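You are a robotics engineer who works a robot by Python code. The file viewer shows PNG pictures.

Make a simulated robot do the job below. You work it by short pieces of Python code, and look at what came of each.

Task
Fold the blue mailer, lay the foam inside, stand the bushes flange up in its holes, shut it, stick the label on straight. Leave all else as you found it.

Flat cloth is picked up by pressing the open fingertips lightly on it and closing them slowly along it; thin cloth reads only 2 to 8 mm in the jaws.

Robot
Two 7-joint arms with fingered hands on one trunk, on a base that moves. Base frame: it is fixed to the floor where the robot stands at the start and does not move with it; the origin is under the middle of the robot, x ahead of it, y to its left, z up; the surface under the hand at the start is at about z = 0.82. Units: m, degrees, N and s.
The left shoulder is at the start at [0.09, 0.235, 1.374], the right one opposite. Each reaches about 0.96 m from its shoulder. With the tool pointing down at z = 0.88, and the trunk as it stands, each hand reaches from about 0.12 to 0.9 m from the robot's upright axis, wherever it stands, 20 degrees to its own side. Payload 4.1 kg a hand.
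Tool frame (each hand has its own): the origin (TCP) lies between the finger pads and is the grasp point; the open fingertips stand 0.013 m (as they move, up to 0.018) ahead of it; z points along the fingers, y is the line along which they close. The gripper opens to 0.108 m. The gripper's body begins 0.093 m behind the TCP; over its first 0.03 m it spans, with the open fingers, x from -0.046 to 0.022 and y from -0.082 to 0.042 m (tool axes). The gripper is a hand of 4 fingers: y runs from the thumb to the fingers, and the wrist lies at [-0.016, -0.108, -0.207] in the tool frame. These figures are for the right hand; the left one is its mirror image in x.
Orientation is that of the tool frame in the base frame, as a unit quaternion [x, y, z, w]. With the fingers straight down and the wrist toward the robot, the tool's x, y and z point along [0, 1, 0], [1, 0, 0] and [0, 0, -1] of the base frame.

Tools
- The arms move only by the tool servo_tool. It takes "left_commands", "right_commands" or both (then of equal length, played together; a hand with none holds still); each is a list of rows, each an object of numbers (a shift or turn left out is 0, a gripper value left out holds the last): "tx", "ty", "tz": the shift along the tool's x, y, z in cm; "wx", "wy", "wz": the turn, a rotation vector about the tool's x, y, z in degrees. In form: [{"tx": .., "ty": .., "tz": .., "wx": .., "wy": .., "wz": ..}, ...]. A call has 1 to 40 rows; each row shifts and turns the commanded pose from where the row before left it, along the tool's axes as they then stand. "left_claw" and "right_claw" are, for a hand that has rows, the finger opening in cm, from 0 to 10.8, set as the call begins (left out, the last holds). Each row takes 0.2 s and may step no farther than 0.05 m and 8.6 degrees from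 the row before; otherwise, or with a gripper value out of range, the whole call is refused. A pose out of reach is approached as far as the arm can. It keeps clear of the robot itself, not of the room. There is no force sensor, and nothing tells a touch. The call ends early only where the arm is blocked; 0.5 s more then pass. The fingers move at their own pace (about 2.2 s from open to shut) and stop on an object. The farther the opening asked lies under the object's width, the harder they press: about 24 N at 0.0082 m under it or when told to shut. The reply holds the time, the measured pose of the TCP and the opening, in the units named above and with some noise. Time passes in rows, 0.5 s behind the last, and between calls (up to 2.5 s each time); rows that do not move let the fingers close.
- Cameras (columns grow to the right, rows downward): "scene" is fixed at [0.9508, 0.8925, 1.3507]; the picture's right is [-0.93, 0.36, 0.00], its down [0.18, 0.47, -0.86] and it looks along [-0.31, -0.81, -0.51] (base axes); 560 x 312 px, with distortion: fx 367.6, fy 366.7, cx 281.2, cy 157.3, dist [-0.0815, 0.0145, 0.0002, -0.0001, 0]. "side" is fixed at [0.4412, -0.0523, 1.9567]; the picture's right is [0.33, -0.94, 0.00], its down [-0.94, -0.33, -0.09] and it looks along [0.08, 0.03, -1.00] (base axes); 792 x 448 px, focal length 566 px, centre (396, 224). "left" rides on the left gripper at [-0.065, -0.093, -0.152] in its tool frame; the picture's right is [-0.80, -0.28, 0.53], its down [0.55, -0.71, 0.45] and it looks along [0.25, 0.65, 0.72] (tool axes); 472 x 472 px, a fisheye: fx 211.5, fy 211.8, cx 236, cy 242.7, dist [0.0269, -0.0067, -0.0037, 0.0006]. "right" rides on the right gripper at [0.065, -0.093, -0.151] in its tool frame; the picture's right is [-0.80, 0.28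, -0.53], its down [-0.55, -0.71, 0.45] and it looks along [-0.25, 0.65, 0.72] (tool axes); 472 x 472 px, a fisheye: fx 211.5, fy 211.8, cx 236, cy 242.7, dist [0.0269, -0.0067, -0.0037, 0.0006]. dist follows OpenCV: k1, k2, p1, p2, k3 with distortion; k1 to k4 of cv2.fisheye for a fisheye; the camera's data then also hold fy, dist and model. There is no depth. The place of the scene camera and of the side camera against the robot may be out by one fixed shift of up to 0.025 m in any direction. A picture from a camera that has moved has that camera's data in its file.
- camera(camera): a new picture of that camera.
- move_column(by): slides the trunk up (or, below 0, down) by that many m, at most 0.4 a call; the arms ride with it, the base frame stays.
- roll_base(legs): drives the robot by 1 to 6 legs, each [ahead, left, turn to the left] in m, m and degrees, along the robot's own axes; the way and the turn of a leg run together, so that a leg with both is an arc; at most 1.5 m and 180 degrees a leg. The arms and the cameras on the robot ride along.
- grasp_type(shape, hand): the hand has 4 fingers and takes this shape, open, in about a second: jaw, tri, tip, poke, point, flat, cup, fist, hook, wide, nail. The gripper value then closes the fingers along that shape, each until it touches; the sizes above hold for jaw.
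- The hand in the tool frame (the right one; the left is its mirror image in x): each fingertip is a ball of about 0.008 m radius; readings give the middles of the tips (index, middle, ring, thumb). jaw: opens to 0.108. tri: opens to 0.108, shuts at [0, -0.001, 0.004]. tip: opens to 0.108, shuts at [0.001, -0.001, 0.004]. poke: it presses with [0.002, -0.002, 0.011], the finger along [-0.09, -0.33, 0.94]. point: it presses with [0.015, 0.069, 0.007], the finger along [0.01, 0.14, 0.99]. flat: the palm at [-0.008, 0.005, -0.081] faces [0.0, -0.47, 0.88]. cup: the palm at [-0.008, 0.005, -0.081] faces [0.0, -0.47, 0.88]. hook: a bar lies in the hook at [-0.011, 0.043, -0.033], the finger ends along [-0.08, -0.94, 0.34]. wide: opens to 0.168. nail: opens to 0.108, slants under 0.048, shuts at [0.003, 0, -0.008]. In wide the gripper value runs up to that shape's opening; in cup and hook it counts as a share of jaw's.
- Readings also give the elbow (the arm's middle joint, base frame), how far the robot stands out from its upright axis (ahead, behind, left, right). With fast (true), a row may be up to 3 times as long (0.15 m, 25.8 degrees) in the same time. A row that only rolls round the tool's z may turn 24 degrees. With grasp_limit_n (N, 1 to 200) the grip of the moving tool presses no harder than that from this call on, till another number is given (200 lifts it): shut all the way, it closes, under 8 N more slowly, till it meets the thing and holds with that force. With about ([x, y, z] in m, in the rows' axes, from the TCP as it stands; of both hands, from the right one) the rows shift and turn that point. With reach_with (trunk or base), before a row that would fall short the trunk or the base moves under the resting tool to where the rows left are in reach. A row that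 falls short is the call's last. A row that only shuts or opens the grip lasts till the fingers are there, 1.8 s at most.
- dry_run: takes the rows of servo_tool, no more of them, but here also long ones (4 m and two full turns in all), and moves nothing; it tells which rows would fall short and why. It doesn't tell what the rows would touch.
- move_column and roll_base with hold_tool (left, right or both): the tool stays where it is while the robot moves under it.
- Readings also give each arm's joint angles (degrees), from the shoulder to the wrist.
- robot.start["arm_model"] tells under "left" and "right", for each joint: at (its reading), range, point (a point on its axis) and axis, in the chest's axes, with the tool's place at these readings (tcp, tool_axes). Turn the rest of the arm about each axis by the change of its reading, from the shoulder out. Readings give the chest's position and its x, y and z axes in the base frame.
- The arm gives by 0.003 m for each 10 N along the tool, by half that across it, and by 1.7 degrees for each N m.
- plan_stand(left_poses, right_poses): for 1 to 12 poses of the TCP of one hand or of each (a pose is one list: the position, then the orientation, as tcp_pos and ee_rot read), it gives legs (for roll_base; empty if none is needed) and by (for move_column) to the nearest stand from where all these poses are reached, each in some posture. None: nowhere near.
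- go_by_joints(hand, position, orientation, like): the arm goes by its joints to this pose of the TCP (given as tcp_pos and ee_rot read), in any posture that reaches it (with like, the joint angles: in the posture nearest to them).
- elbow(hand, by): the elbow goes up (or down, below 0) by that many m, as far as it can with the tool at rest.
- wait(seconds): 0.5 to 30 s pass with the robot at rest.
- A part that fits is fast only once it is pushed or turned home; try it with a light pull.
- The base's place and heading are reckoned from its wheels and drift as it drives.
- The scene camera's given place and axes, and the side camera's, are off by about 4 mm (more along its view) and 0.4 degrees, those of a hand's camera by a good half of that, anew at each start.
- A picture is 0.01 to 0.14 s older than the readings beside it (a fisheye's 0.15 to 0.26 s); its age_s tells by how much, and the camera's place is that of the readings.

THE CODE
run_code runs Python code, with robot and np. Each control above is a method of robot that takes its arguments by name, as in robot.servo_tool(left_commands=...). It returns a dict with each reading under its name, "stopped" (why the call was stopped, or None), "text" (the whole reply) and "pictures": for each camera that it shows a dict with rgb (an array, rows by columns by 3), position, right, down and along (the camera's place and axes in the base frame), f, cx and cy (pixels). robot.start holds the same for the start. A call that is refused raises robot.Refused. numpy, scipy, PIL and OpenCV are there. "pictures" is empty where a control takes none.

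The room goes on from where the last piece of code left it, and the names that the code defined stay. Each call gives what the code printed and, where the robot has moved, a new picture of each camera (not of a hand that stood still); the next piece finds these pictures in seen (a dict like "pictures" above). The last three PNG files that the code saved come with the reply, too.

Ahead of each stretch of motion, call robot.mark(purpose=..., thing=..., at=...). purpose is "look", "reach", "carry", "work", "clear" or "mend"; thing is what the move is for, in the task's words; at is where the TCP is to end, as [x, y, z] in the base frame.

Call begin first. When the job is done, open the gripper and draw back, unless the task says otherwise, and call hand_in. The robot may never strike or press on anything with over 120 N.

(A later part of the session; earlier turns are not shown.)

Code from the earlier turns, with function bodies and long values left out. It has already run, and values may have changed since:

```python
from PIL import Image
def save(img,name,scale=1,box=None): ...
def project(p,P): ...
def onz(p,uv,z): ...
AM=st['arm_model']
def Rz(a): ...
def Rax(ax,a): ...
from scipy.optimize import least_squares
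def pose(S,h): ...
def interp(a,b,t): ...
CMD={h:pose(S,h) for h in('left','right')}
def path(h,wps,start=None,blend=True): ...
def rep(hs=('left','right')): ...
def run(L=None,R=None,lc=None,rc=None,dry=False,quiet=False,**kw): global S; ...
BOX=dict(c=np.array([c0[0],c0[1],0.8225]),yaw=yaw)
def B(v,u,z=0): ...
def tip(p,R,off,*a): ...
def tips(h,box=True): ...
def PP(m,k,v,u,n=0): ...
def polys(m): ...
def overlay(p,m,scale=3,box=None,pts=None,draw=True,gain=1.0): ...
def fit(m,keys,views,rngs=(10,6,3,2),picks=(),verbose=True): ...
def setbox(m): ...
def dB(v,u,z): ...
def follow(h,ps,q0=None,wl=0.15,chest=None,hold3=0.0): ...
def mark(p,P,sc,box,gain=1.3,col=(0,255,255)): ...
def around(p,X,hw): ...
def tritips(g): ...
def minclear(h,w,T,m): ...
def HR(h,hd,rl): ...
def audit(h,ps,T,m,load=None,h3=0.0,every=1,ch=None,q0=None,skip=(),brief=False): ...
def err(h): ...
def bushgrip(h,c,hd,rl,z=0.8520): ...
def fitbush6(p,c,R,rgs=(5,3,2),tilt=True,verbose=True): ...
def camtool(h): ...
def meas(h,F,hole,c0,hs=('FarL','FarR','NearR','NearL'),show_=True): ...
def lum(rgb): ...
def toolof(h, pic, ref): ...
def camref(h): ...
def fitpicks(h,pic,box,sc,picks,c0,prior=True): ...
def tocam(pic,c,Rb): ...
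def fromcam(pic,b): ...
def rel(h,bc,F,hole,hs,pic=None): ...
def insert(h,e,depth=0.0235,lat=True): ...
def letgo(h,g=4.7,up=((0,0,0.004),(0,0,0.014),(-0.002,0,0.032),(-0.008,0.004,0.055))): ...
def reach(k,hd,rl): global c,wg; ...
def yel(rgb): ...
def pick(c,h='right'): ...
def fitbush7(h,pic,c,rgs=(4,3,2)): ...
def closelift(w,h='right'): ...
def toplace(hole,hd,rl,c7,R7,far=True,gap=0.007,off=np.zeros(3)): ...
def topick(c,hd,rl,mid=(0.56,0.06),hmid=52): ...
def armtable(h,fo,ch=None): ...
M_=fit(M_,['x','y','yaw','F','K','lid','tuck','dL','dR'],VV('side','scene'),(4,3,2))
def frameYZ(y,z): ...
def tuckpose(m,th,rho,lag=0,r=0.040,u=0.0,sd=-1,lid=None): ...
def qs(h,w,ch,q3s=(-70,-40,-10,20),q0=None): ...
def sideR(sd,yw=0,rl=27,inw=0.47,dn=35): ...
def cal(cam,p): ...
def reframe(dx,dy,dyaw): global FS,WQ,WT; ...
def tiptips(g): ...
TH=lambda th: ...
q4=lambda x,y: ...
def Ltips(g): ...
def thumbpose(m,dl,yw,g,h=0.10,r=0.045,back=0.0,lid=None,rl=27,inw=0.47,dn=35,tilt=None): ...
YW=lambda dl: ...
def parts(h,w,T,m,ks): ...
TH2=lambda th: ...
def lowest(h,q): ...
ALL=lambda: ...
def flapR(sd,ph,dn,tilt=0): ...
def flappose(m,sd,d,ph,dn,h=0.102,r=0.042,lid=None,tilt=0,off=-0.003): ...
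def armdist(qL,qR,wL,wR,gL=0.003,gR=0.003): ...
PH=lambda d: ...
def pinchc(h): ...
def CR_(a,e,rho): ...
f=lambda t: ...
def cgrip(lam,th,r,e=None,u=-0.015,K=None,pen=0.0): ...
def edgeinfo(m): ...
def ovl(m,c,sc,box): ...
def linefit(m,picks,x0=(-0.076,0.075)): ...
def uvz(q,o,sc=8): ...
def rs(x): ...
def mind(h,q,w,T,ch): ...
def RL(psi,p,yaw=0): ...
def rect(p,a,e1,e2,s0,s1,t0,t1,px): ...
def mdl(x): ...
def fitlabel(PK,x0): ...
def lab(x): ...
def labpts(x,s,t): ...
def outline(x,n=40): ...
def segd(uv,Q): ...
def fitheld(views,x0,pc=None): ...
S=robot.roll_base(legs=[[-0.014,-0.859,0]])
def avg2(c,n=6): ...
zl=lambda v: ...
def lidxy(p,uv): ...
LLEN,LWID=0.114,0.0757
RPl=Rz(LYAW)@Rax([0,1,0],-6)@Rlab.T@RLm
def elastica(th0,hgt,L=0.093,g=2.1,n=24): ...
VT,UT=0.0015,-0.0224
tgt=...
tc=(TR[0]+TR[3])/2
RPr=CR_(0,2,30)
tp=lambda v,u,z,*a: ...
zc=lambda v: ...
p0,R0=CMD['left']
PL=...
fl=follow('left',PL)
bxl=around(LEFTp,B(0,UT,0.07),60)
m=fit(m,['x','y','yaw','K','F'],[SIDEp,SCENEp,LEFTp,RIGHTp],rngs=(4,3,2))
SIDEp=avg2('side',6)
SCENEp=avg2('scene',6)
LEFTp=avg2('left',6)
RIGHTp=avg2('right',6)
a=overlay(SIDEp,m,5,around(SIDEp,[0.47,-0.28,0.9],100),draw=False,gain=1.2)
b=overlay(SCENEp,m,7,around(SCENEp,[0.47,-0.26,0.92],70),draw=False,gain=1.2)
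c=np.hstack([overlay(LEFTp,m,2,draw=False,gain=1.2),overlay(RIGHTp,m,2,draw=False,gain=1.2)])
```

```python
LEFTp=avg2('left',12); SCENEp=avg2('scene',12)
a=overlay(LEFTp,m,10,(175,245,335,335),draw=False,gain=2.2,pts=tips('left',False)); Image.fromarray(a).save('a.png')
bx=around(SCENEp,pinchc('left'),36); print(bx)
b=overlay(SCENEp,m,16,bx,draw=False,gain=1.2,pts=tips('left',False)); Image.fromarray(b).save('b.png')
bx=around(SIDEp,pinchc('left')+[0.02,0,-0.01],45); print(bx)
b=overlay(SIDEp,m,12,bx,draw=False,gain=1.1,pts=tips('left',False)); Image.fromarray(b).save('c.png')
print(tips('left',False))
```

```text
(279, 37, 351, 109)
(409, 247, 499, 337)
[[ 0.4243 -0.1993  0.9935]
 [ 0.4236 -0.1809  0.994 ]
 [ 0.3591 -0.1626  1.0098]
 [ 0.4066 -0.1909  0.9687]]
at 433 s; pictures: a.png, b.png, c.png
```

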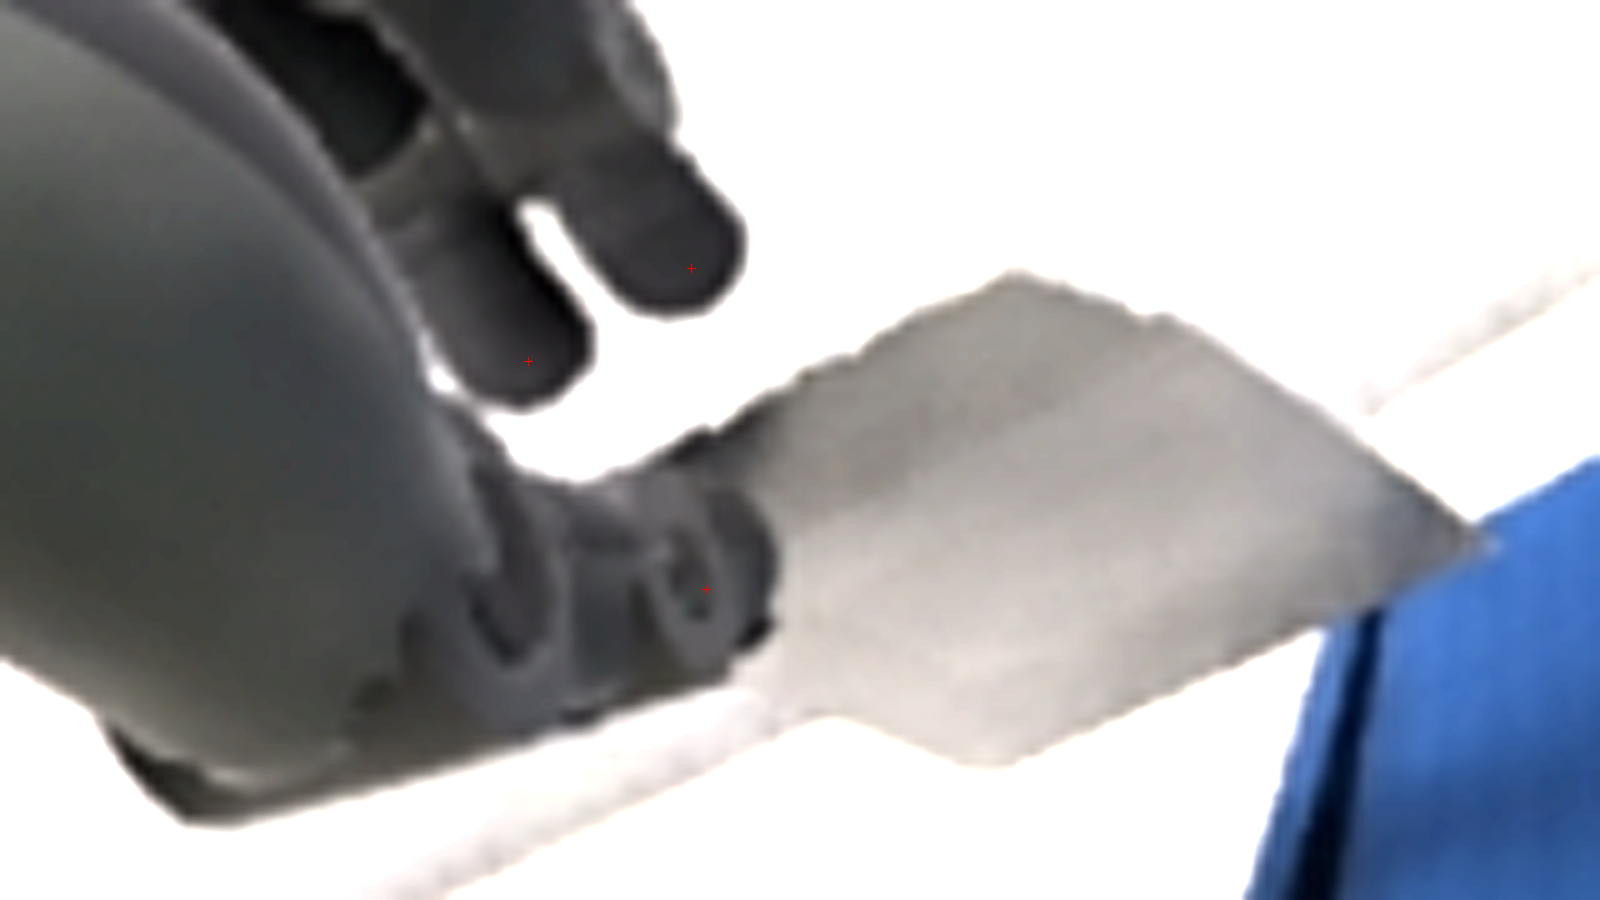

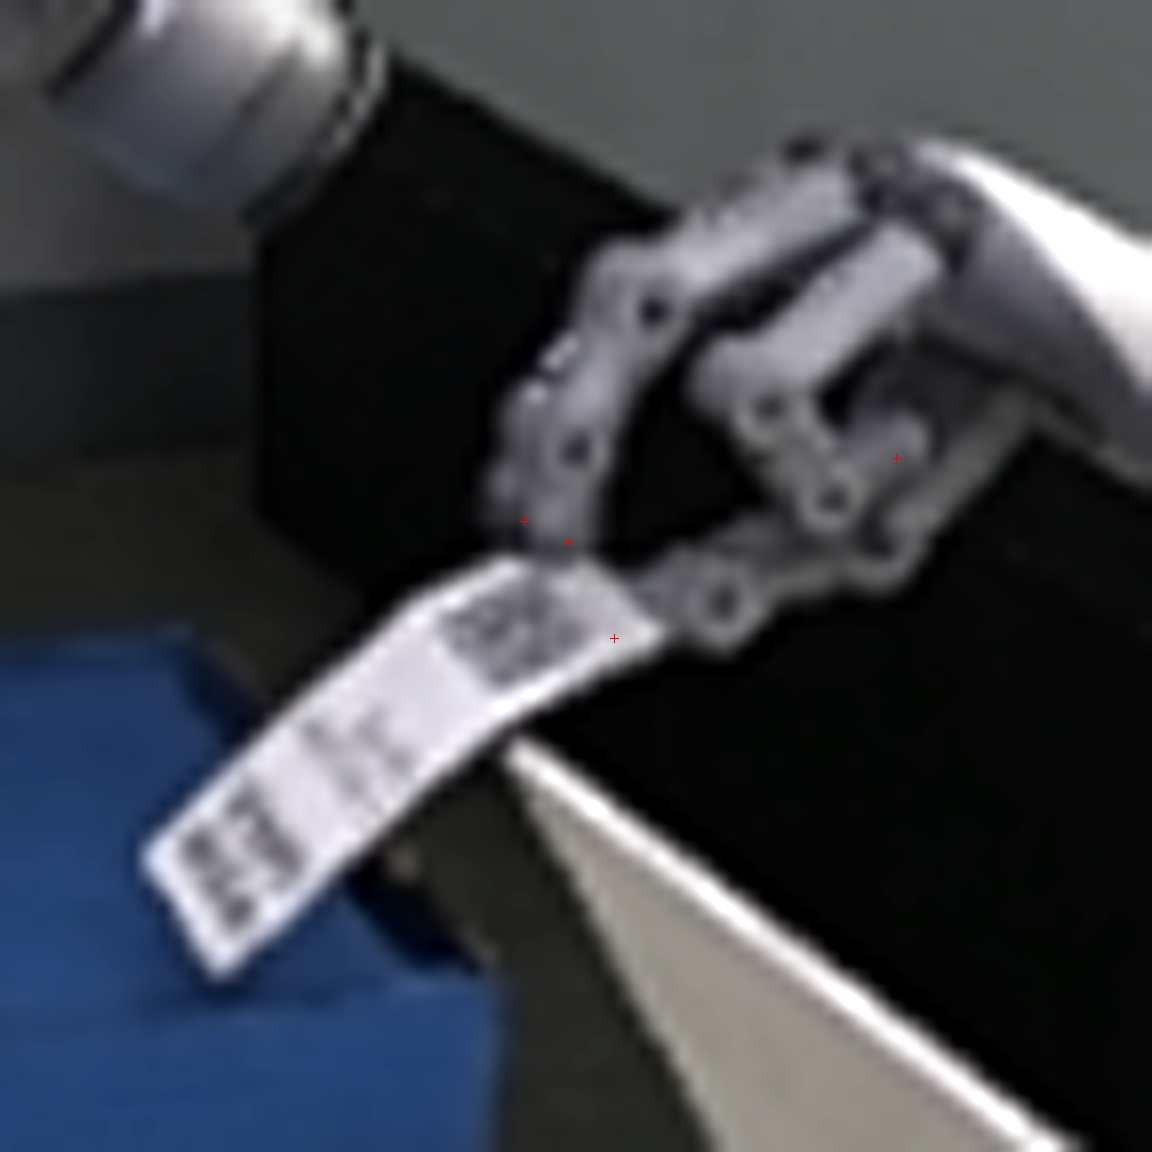

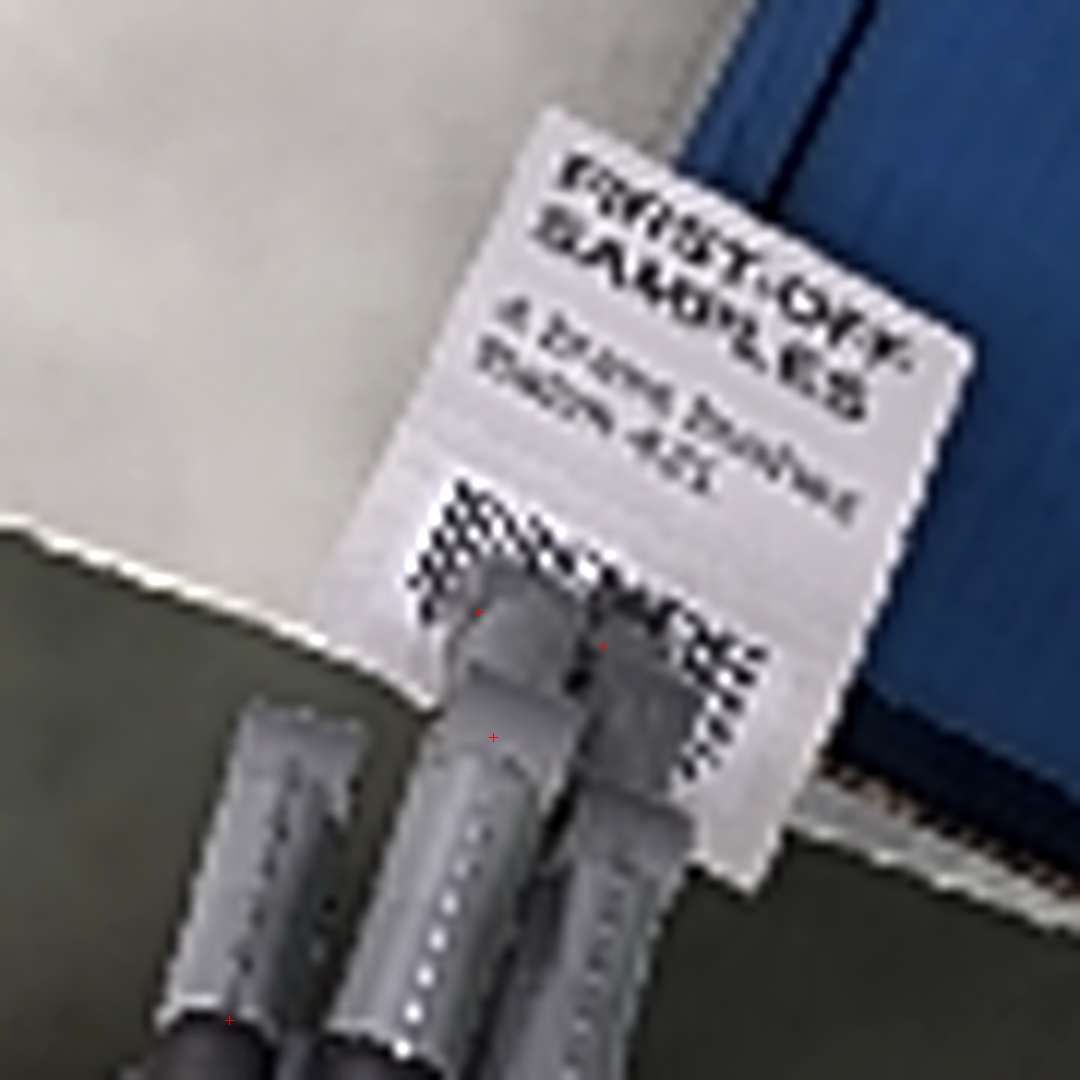

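```python
def seg3(x,s,t):
    a=np.radians(x[5:8]); ss=np.linspace(0,LLEN,4); X=np.r_[0,np.cumsum(np.cos(a))]*ss[1]; Z=-np.r_[0,np.cumsum(np.sin(a))]*ss[1]
    s=np.atleast_1d(s).astype(float); P=np.c_[np.interp(s,ss,X),np.array(t,float)+0*s,np.interp(s,ss,Z)]
    return x[:3]+P@(Rz(x[3])@Rax([1,0,0],x[4])).T
def out3(x,n=40):
    s=np.linspace(0,LLEN,n); t=np.linspace(-LWID/2,LWID/2,n); o=np.ones(n)
    return {'n':seg3(x,0*o,t),'f':seg3(x,LLEN*o,t),'r':seg3(x,s,-LWID/2*o),'l':seg3(x,s,LWID/2*o)}
def fit3(views,x0,free=()):
    nv=len(views)
    def rs(z):
        x=z[:8]; O=out3(x); o=[]
        for i,(p,pk) in enumerate(views):
            d=z[8+2*i:10+2*i]
            for k,uv in pk:
                if len(k)==2: o+=list(project(p,O[k[0]][[0 if k[1]=='r' else -1]])[0]-uv-d)
                else: o.append(segd(uv+d,project(p,O[k])))
            o+=list(d*(0.3 if i in free else 2))
        return np.array(o)
    s=least_squares(rs,np.r_[x0,np.zeros(2*nv)],x_scale=[1e-3]*3+[1]*(5+2*nv)); print(np.round(s.x,4).tolist(),np.round(np.abs(s.fun).max(),2)); return s.x[:8]
U=lambda q,o,s:(np.array(q)+.5)/s-.5+np.array(o)
sc=[(k,U(q,(279,37),16)) for k,q in [('fr',(138,858)),('fl',(220,980)),('nl',(668,632)),('r',(410,600)),('r',(290,700)),('r',(470,572)),('l',(505,725)),('l',(370,852)),('l',(590,676)),('n',(610,583))]]
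sd=[(k,U(q,(409,247),12)) for k,q in [('fl',(548,100)),('fr',(978,343)),('nr',(753,893)),('nl',(300,625)),('l',(420,345)),('r',(880,630)),('r',(800,785))]]
lf=[(k,U(q,(175,245),10)) for k,q in [('nr',(1018,268)),('fr',(1500,545)),('fl',(985,770)),('r',(1170,318)),('r',(1330,420)),('n',(860,350)),('n',(710,432)),('l',(840,714)),('f',(1250,660))]]
xl=fit3([(SCENEp,sc),(SIDEp,sd),(LEFTp,lf)],np.array([0.40,-0.19,0.98,-9,0,15,35,40.]),free=(0,1))
O=np.concatenate(list(out3(xl).values()))
Image.fromarray(np.hstack([mark(SCENEp,O,10,(279,37,351,109),1.1,(255,0,0))[:720],mark(SIDEp,O,8,(409,247,499,337),1.1,(255,0,0))[:720]])).save('a.png')
Image.fromarray(mark(LEFTp,O,10,(175,245,335,335),2.0,(255,0,0))).save('b.png')
Rl=Rz(xl[3])@Rax([1,0,0],xl[4])@Rax([0,1,0],xl[5]); print('tips in near-seg frame'); print(np.round((tips('left',False)-xl[:3])@Rl,4))
print('tool axes in near-seg frame',np.round(Rl.T@pose(S,'left')[1],3)); print(np.round(RPl,3), np.round(pose(S,'left')[1],3))
```

```text
[0.4094, -0.192, 0.9803, -12.4479, 1.3173, 24.1791, 40.0931, 40.9803, -0.8879, -0.0036, -0.6877, -3.1135, 0.0027, 0.1012] 1.36
tips in near-seg frame
[[ 0.0093 -0.0036  0.0187]
 [ 0.005   0.0142  0.0169]
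 [-0.0625  0.0185  0.0038]
 [ 0.002   0.0002 -0.0118]]
tool axes in near-seg frame [[-0.171  0.126  0.977]
 [ 0.978  0.14   0.153]
 [-0.118  0.982 -0.147]]
[[ 0.009  0.529  0.848]
 [ 1.     0.006 -0.015]
 [-0.013  0.848 -0.529]] [[ 0.011  0.531  0.847]
 [ 1.     0.006 -0.017]
 [-0.015  0.847 -0.531]]
at 433 s; pictures: a.png, b.png
```

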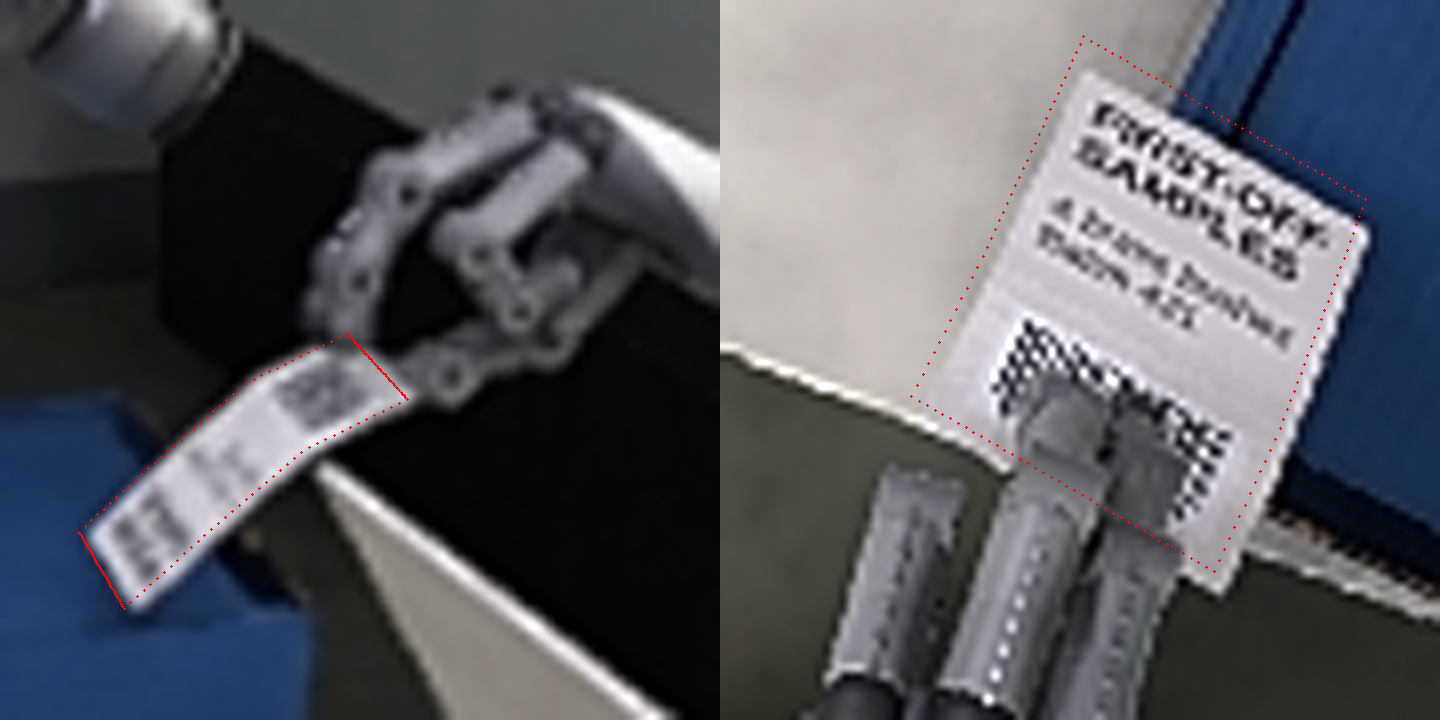

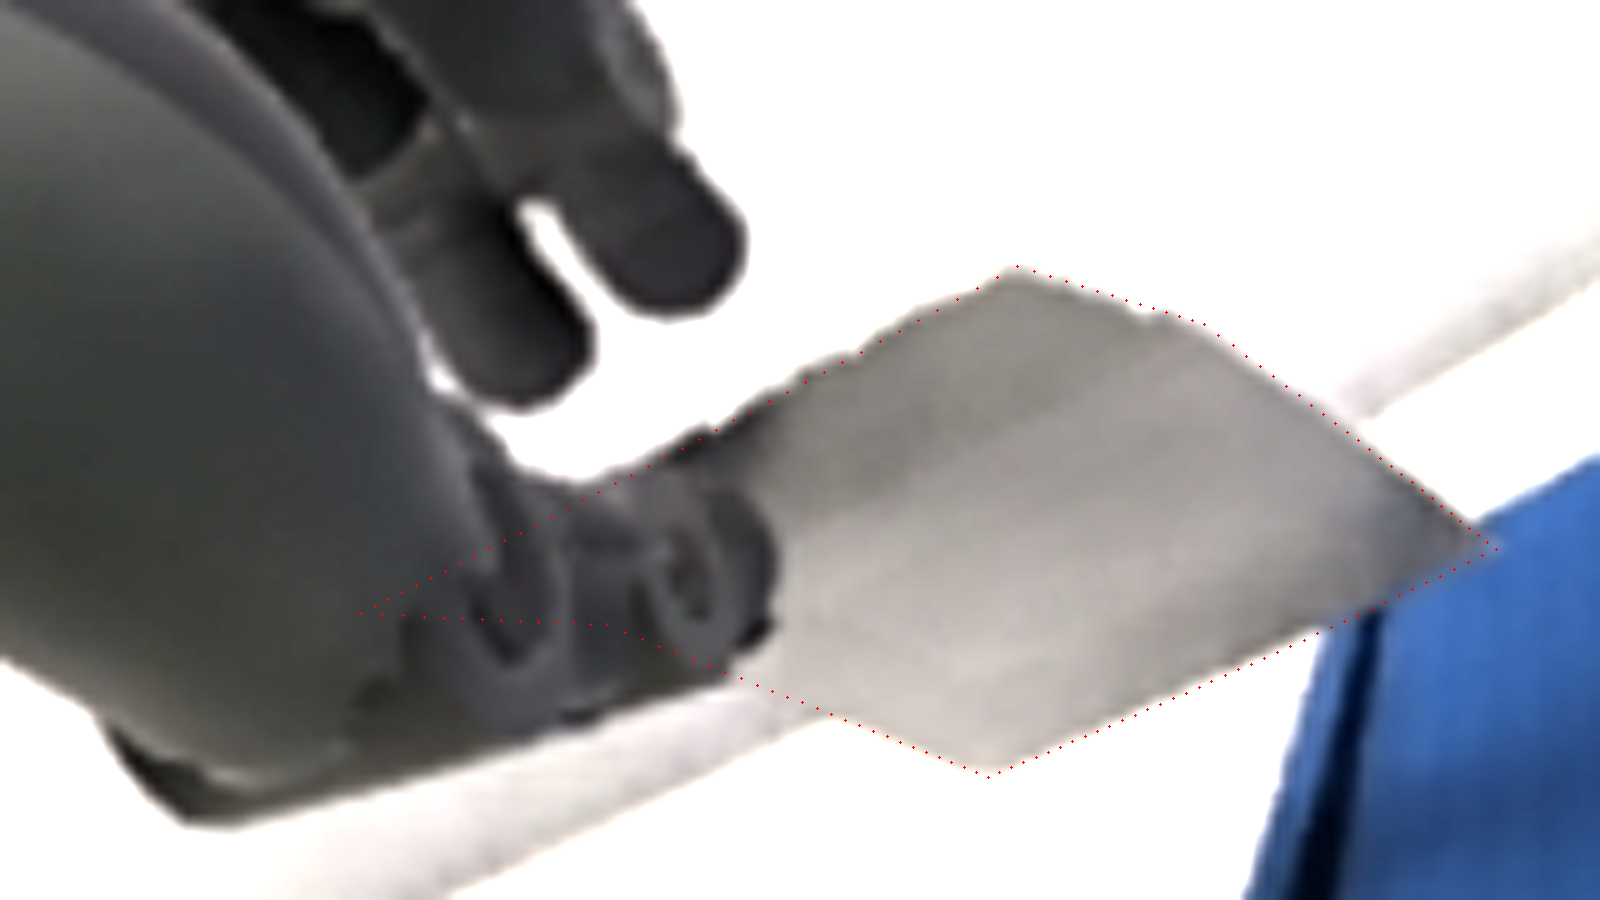

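```python
SIDEp=avg2('side',12); RIGHTp=avg2('right',10)
m2=fit(m,['x','y','yaw','K','F','lid'],[SIDEp,SCENEp,LEFTp,RIGHTp],rngs=(4,3,2))
m3=fit(m,['x','y','yaw','K','F','lid'],[LEFTp,RIGHTp],rngs=(4,3,2))
m4=fit(m,['x','y','yaw'],[SIDEp],rngs=(4,3,2))
bx=around(SIDEp,[0.487,-0.326,0.89],80); print(bx)
Image.fromarray(overlay(SIDEp,m2,8,bx,draw=True,gain=1.6)).save('a.png')
Image.fromarray(overlay(RIGHTp,m2,4,(0,200,400,472),draw=True,gain=1.6)).save('b.png')
print(polys(m2)['lid'])
```

```text
{'x': 0.4874, 'y': -0.3259, 'yaw': -9.5, 'K': 84.7, 'F': 87.8, 'lid': 90.5} n [193, 302, 174, 78] med 0.51
{'x': 0.4891, 'y': -0.3234, 'yaw': -9.0, 'K': 85.6, 'F': 87.0, 'lid': 67.5} n [61, 76] med 0.19
{'x': 0.4867, 'y': -0.3262, 'yaw': -9.3} n [195] med 0.28
(446, 206, 606, 366)
[[ 0.55113347 -0.44807096  0.89269655]
 [ 0.58739746 -0.23108035  0.89269655]
 [ 0.44095091 -0.20660586  0.90516278]
 [ 0.40468692 -0.42359646  0.90516278]]
at 433 s; pictures: a.png, b.png
```

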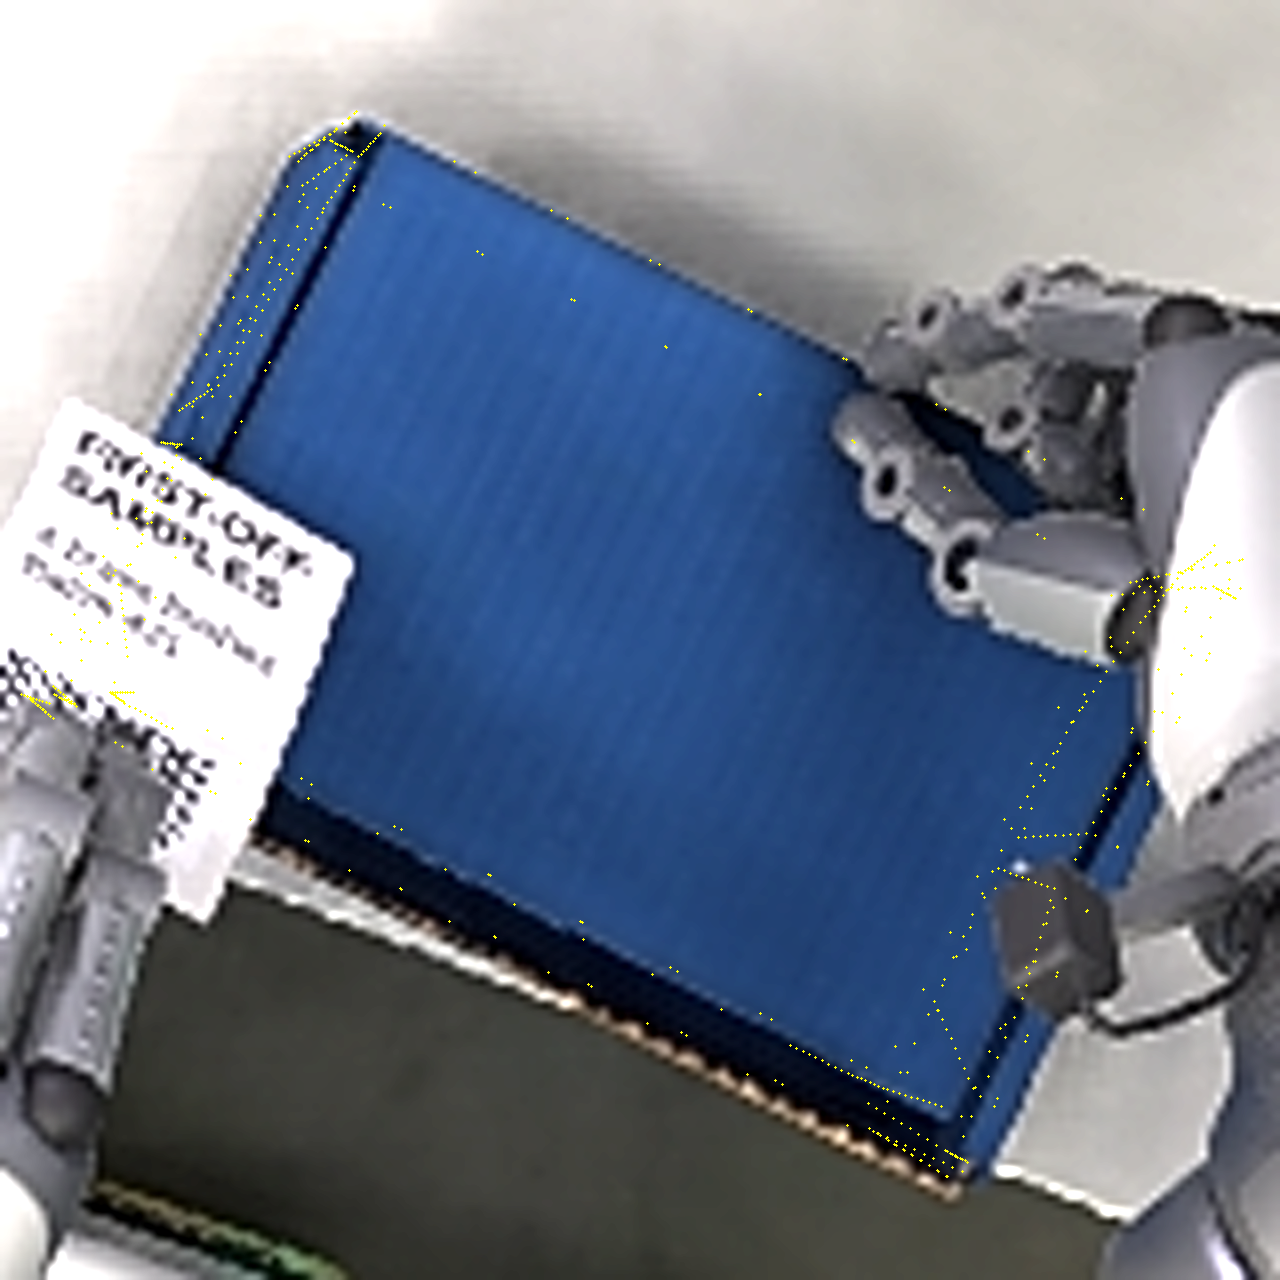

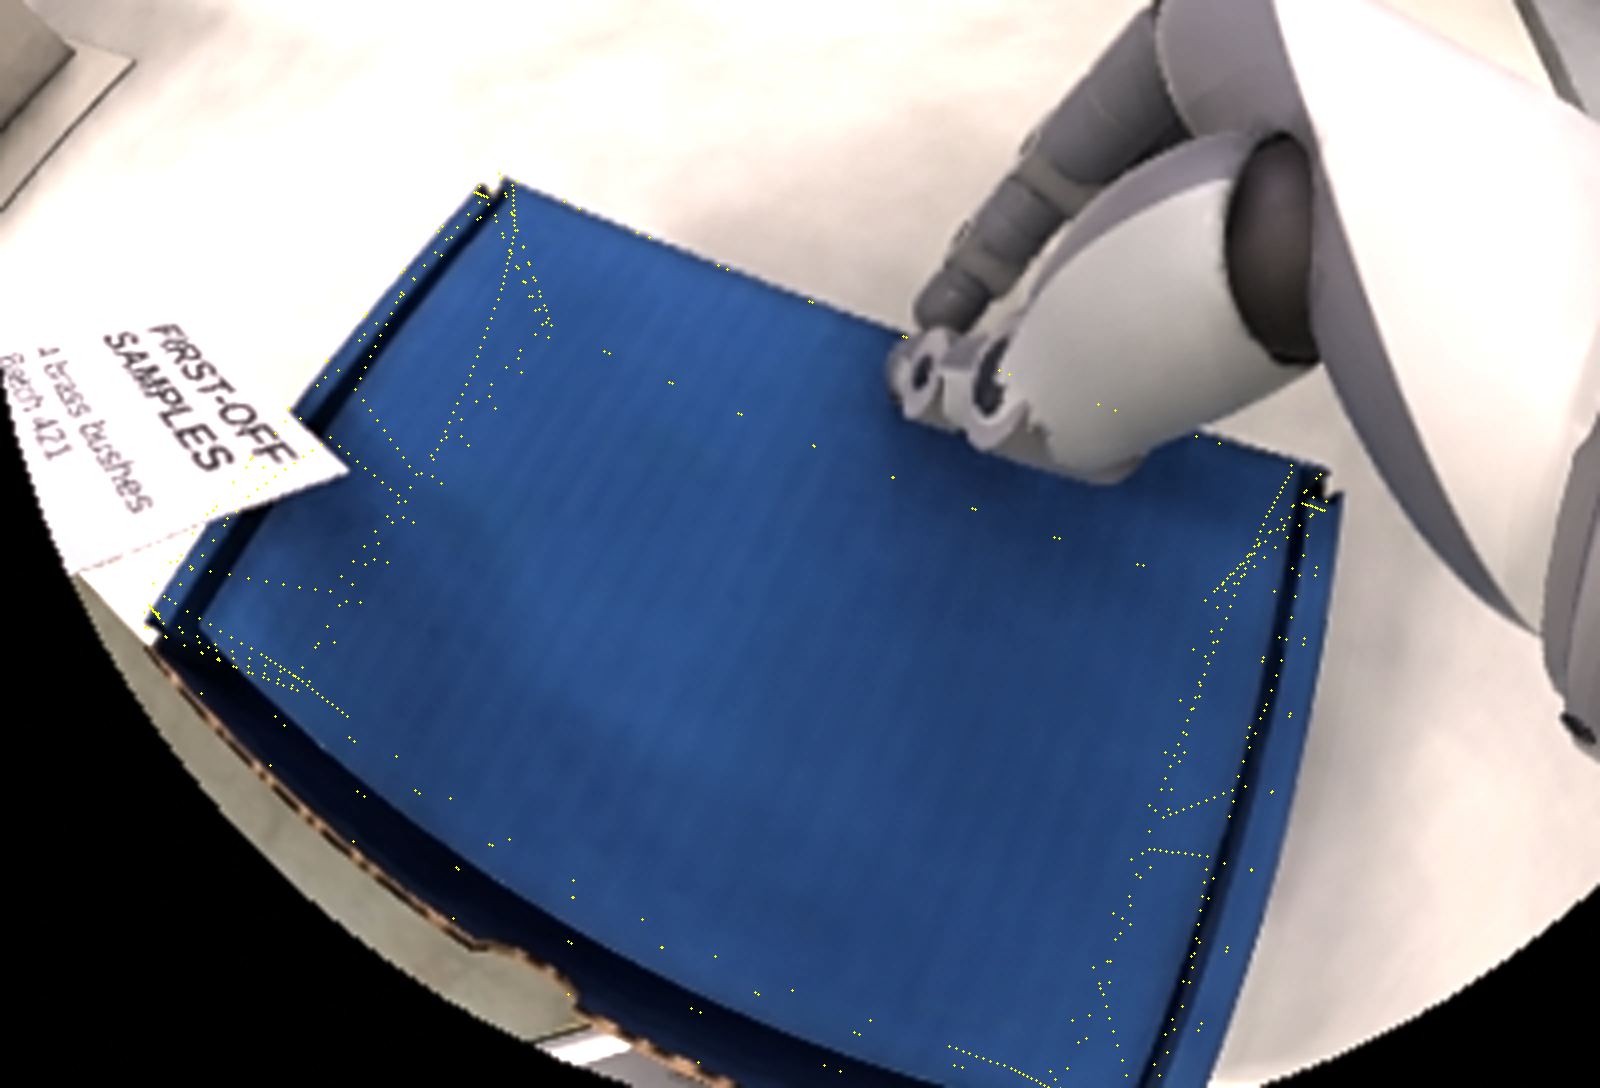

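```python
m.update(x=0.4880,y=-0.3250,yaw=-9.3,K=85,F=87,lid=96.8); M_=dict(m); setbox(m)
zl=lambda v:0.8225+0.0705-0.033*(0.083-v)
for nm,p,o,s,qs in [('side',SIDEp,(446,206),8,[(385,128),(850,362),(228,465),(290,785),(620,950),(948,1125),(1135,740),(1075,860),(1010,1000)]),('right',RIGHTp,(0,200),4,[(505,180),(900,332),(1298,465),(335,430),(198,625),(400,810),(700,990),(1140,1080),(1250,760)])]:
    print(nm,[np.round(lidxy(p,uvz(q,o,s)),4).tolist() for q in qs])
print('R tips',tips('right')); print('L tips',tips('left')); print('tc',tc); print(CMD['right'][0],pose(S,'right')[0])
print(np.round(Rz(-BOX['yaw'])@RPr,3)); print(np.round(Rz(-BOX['yaw'])@RPl,3))
print([ (j['range']) for j in robot.start['arm_model']['left']['joints']] if 'joints' in robot.start['arm_model']['left'] else robot.start['arm_model']['left'].keys())
```

```text
side [[0.0824, 0.1083], [0.0822, -0.0153], [-0.0066, 0.106], [-0.0679, 0.0591], [-0.0673, -0.0277], [-0.0691, -0.1146], [0.0321, -0.1146], [0.0003, -0.1142], [-0.0362, -0.1148]]
right [[0.0815, 0.1122], [0.0831, -0.0124], [0.0826, -0.1128], [-0.0049, 0.1037], [-0.0683, 0.1059], [-0.0677, 0.0347], [-0.0665, -0.034], [-0.0565, -0.115], [0.0132, -0.1155]]
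R tips [[ 0.0841 -0.0196  0.077 ]
 [ 0.0712 -0.0573  0.1191]
 [ 0.0696 -0.0775  0.1167]
 [ 0.0682 -0.0207  0.0791]]
L tips [[-0.0832  0.1138  0.17  ]
 [-0.0868  0.1318  0.1705]
 [-0.1534  0.1394  0.1863]
 [-0.102   0.1192  0.1452]]
tc [ 0.0009  -0.0013   0.00385]
[ 0.55600145 -0.36199806  0.8945971 ] [ 0.5574 -0.3601  0.9035]
[[-0.082  0.997 -0.007]
 [ 0.862  0.075  0.501]
 [ 0.5    0.035 -0.865]]
[[-0.152  0.521  0.84 ]
 [ 0.988  0.092  0.122]
 [-0.013  0.848 -0.529]]
dict_keys(['at', 'range', 'point', 'axis', 'slides', 'tcp', 'tool_axes'])
at 433 s; pictures: none, as the robot has not moved
```

```python
VF=0.0642; UT=-0.0235
pL,RLm=pose(S,'left'); pc0,Rc0=CMD['left']
NT=RLm.T@(xl[:3]-pL); FT=RLm.T@(seg3(xl,LLEN,0)[0]-pL); print('NT',NT,'FT',FT, 'cmd-meas',pc0-pL)
RQl=Rz(3.0)@Rc0
zF=zl(VF)-0.8235
def Lpose(dv,h,u=UT,*a,R=None): 
    R=RQl if R is None else R
    return tip(B(VF-dv,u,zF+h),R,NT,*a)
print(Rz(-BOX['yaw'])@RQl@(NT-FT))
hov=Lpose(0.0925,0.0648+0.010,UT,0.02,3)
mid=(hov[0]*0.75+0.25*pc0+[0,0,0.008],RQl,0.02,3)
pl=path('left',[mid,hov]); print(len(pl))
arc=[Lpose(0.0925,0.0648),Lpose(0.0975,0.057),Lpose(0.102,0.049),Lpose(0.105,0.041),Lpose(0.107,0.033),Lpose(0.122,0.040),Lpose(0.15,0.055)]
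fo=follow('left',pl+arc); print(fo[len(pl)-1],fo[-3],fo[-1]); print(AM['left']['range'])
run(L=pl+arc,dry=True)
pr=path('right',[tp(0.076,-0.020,0.085,0.006),tp(0.074,-0.024,0.120,0.02)]); fr=follow('right',pr+[tp(0.053,UT,0.0785)]); print(fr[-2:])
print(armdist(fo[len(pl)-1][0],fr[-2][0],pl[-1],pr[-1],0.014,0.003),armdist(fo[-3][0],fr[-1][0],arc[-3],tp(0.053,UT,0.0785),0.014,0.003))
for w in arc: print(parts('left',w,np.array(S['left_fingertips']),m,['F','lid']))
```

```text
NT [-0.00136028 -0.00516596 -0.00064482] FT [-0.01783597 -0.01218497  0.11089429] cmd-meas [-0.00071003 -0.00036386  0.00084199]
[-0.09255915 -0.00154888  0.06474639]
9
([-5, 11, -53, 94, -98, -58, 104], 3, 0.0) ([-4, 13, -56, 87, -101, -63, 111], 1, 0.0) ([-9, 15, -59, 95, -102, -64, 108], 5, 0.0)
[[-66.0, 170.0], [-23.0, 147.0], [-147.0, 147.0], [2.0, 144.0], [-164.0, 164.0], [-115.0, 115.0], [-172.0, 172.0]]
every row is in reach
left fingertips at the last pose, as now bent (base frame): [[0.415, -0.34, 0.96], [0.414, -0.322, 0.96], [0.348, -0.307, 0.976], [0.398, -0.332, 0.935]]
[([30, 31, -64, 106, 4, -56, 95], 3, 0.0), ([25, 29, -65, 103, -2, -52, 96], 6, 0.0)]
('idxT', 'thb', 37) ('idxT', 'thb', 31)
F:thbT 45 | lid:thbT 47
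F:thbT 38 | lid:thbT 40
F:thbT 29 | lid:thbT 32
F:thbT 21 | lid:thbT 24
F:thbT 14 | lid:thbT 16
F:thbT 20 | lid:thbT 23
F:thbT 36 | lid:thbT 44
at 433 s; pictures: scene, side
```

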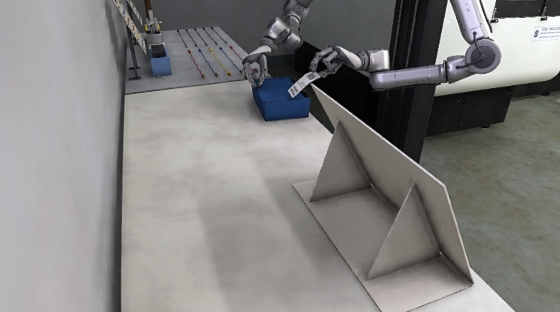

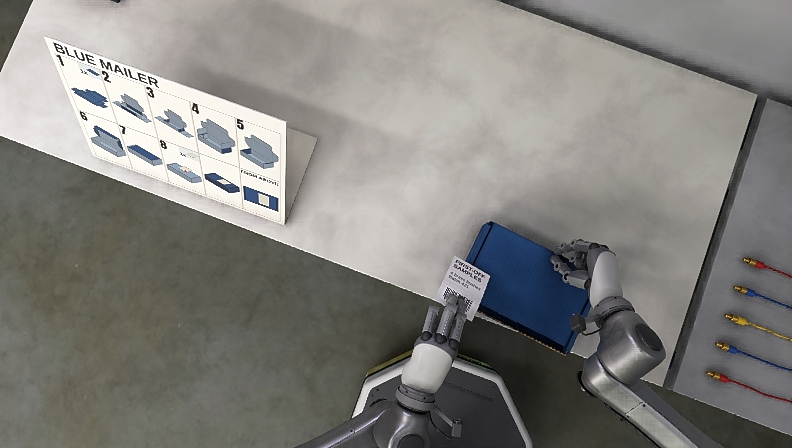

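```python
def ease(h,ps,n):
    ks=[CMD[h]]+ps; out=[]
    for s in np.linspace(0,1,n+1)[1:]:
        t=(0.5-0.5*np.cos(np.pi*s))*len(ps); i=min(int(np.floor(t)),len(ps)-1); out.append(interp(ks[i],ks[i+1],t-i))
    return out
robot.mark(purpose='mend',thing='label',at=hov[0].tolist())
run(L=ease('left',pl,11),R=pr)
SIDEp=avg2('side',8); SCENEp=avg2('scene',8); LEFTp=avg2('left',6); RIGHTp=avg2('right',6)
def lidP(v,u): return B(v,u,zl(v)-0.8235)
def tgtline():
    s=np.linspace(0,1,30); c=[(VF,UT+LWID/2),(VF,UT-LWID/2),(VF-LLEN,UT-LWID/2),(VF-LLEN,UT+LWID/2)]
    return np.array([lidP(*(np.array(c[i])*(1-t)+np.array(c[(i+1)%4])*t)) for i in range(4) for t in s])
def views4(draw=True):
    T=tgtline() if draw else np.zeros((0,3))+B(0,0,0)[None][:0]
    f=lambda p,sc,bx,g:(mark(p,T,sc,bx,g,(255,0,0)) if draw else overlay(p,m,sc,bx,draw=False,gain=g))
    b1=around(SIDEp,lidP(0,UT),60); b2=around(SCENEp,lidP(0,UT)+[0,0,0.02],36); b3=around(RIGHTp,lidP(0.02,UT),110); b4=around(LEFTp,lidP(0.0,UT),110); print(b1,b2,b3,b4)
    Image.fromarray(f(SIDEp,8,b1,1.15)).save('a.png'); Image.fromarray(f(SCENEp,14,b2,1.3)).save('b.png'); Image.fromarray(np.hstack([f(LEFTp,4,b4,1.8),f(RIGHTp,4,b3,1.15)])).save('c.png')
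views4()
```

```text
left tcp [ 0.4592 -0.3409  0.9696] err mm [-0.3  1.2 -1.6] deg 0.4 gap 0.0156 q [-7, 11, -52, 94, -101, -56, 105] elbow [ 0.03 -0.06  1.  ]
right tcp [ 0.5579 -0.3611  0.9465] err mm [-0.2  2.3  0.1] deg 0.2 gap 0.0069 q [30, 31, -64, 107, 3, -56, 96] elbow [ 0.25 -0.75  1.1 ]
(477, 231, 597, 351) (241, 46, 313, 118) (99, 247, 319, 467) (181, 234, 401, 454)
at 437 s; pictures: scene, right, left, side, a.png, b.png, c.png
```

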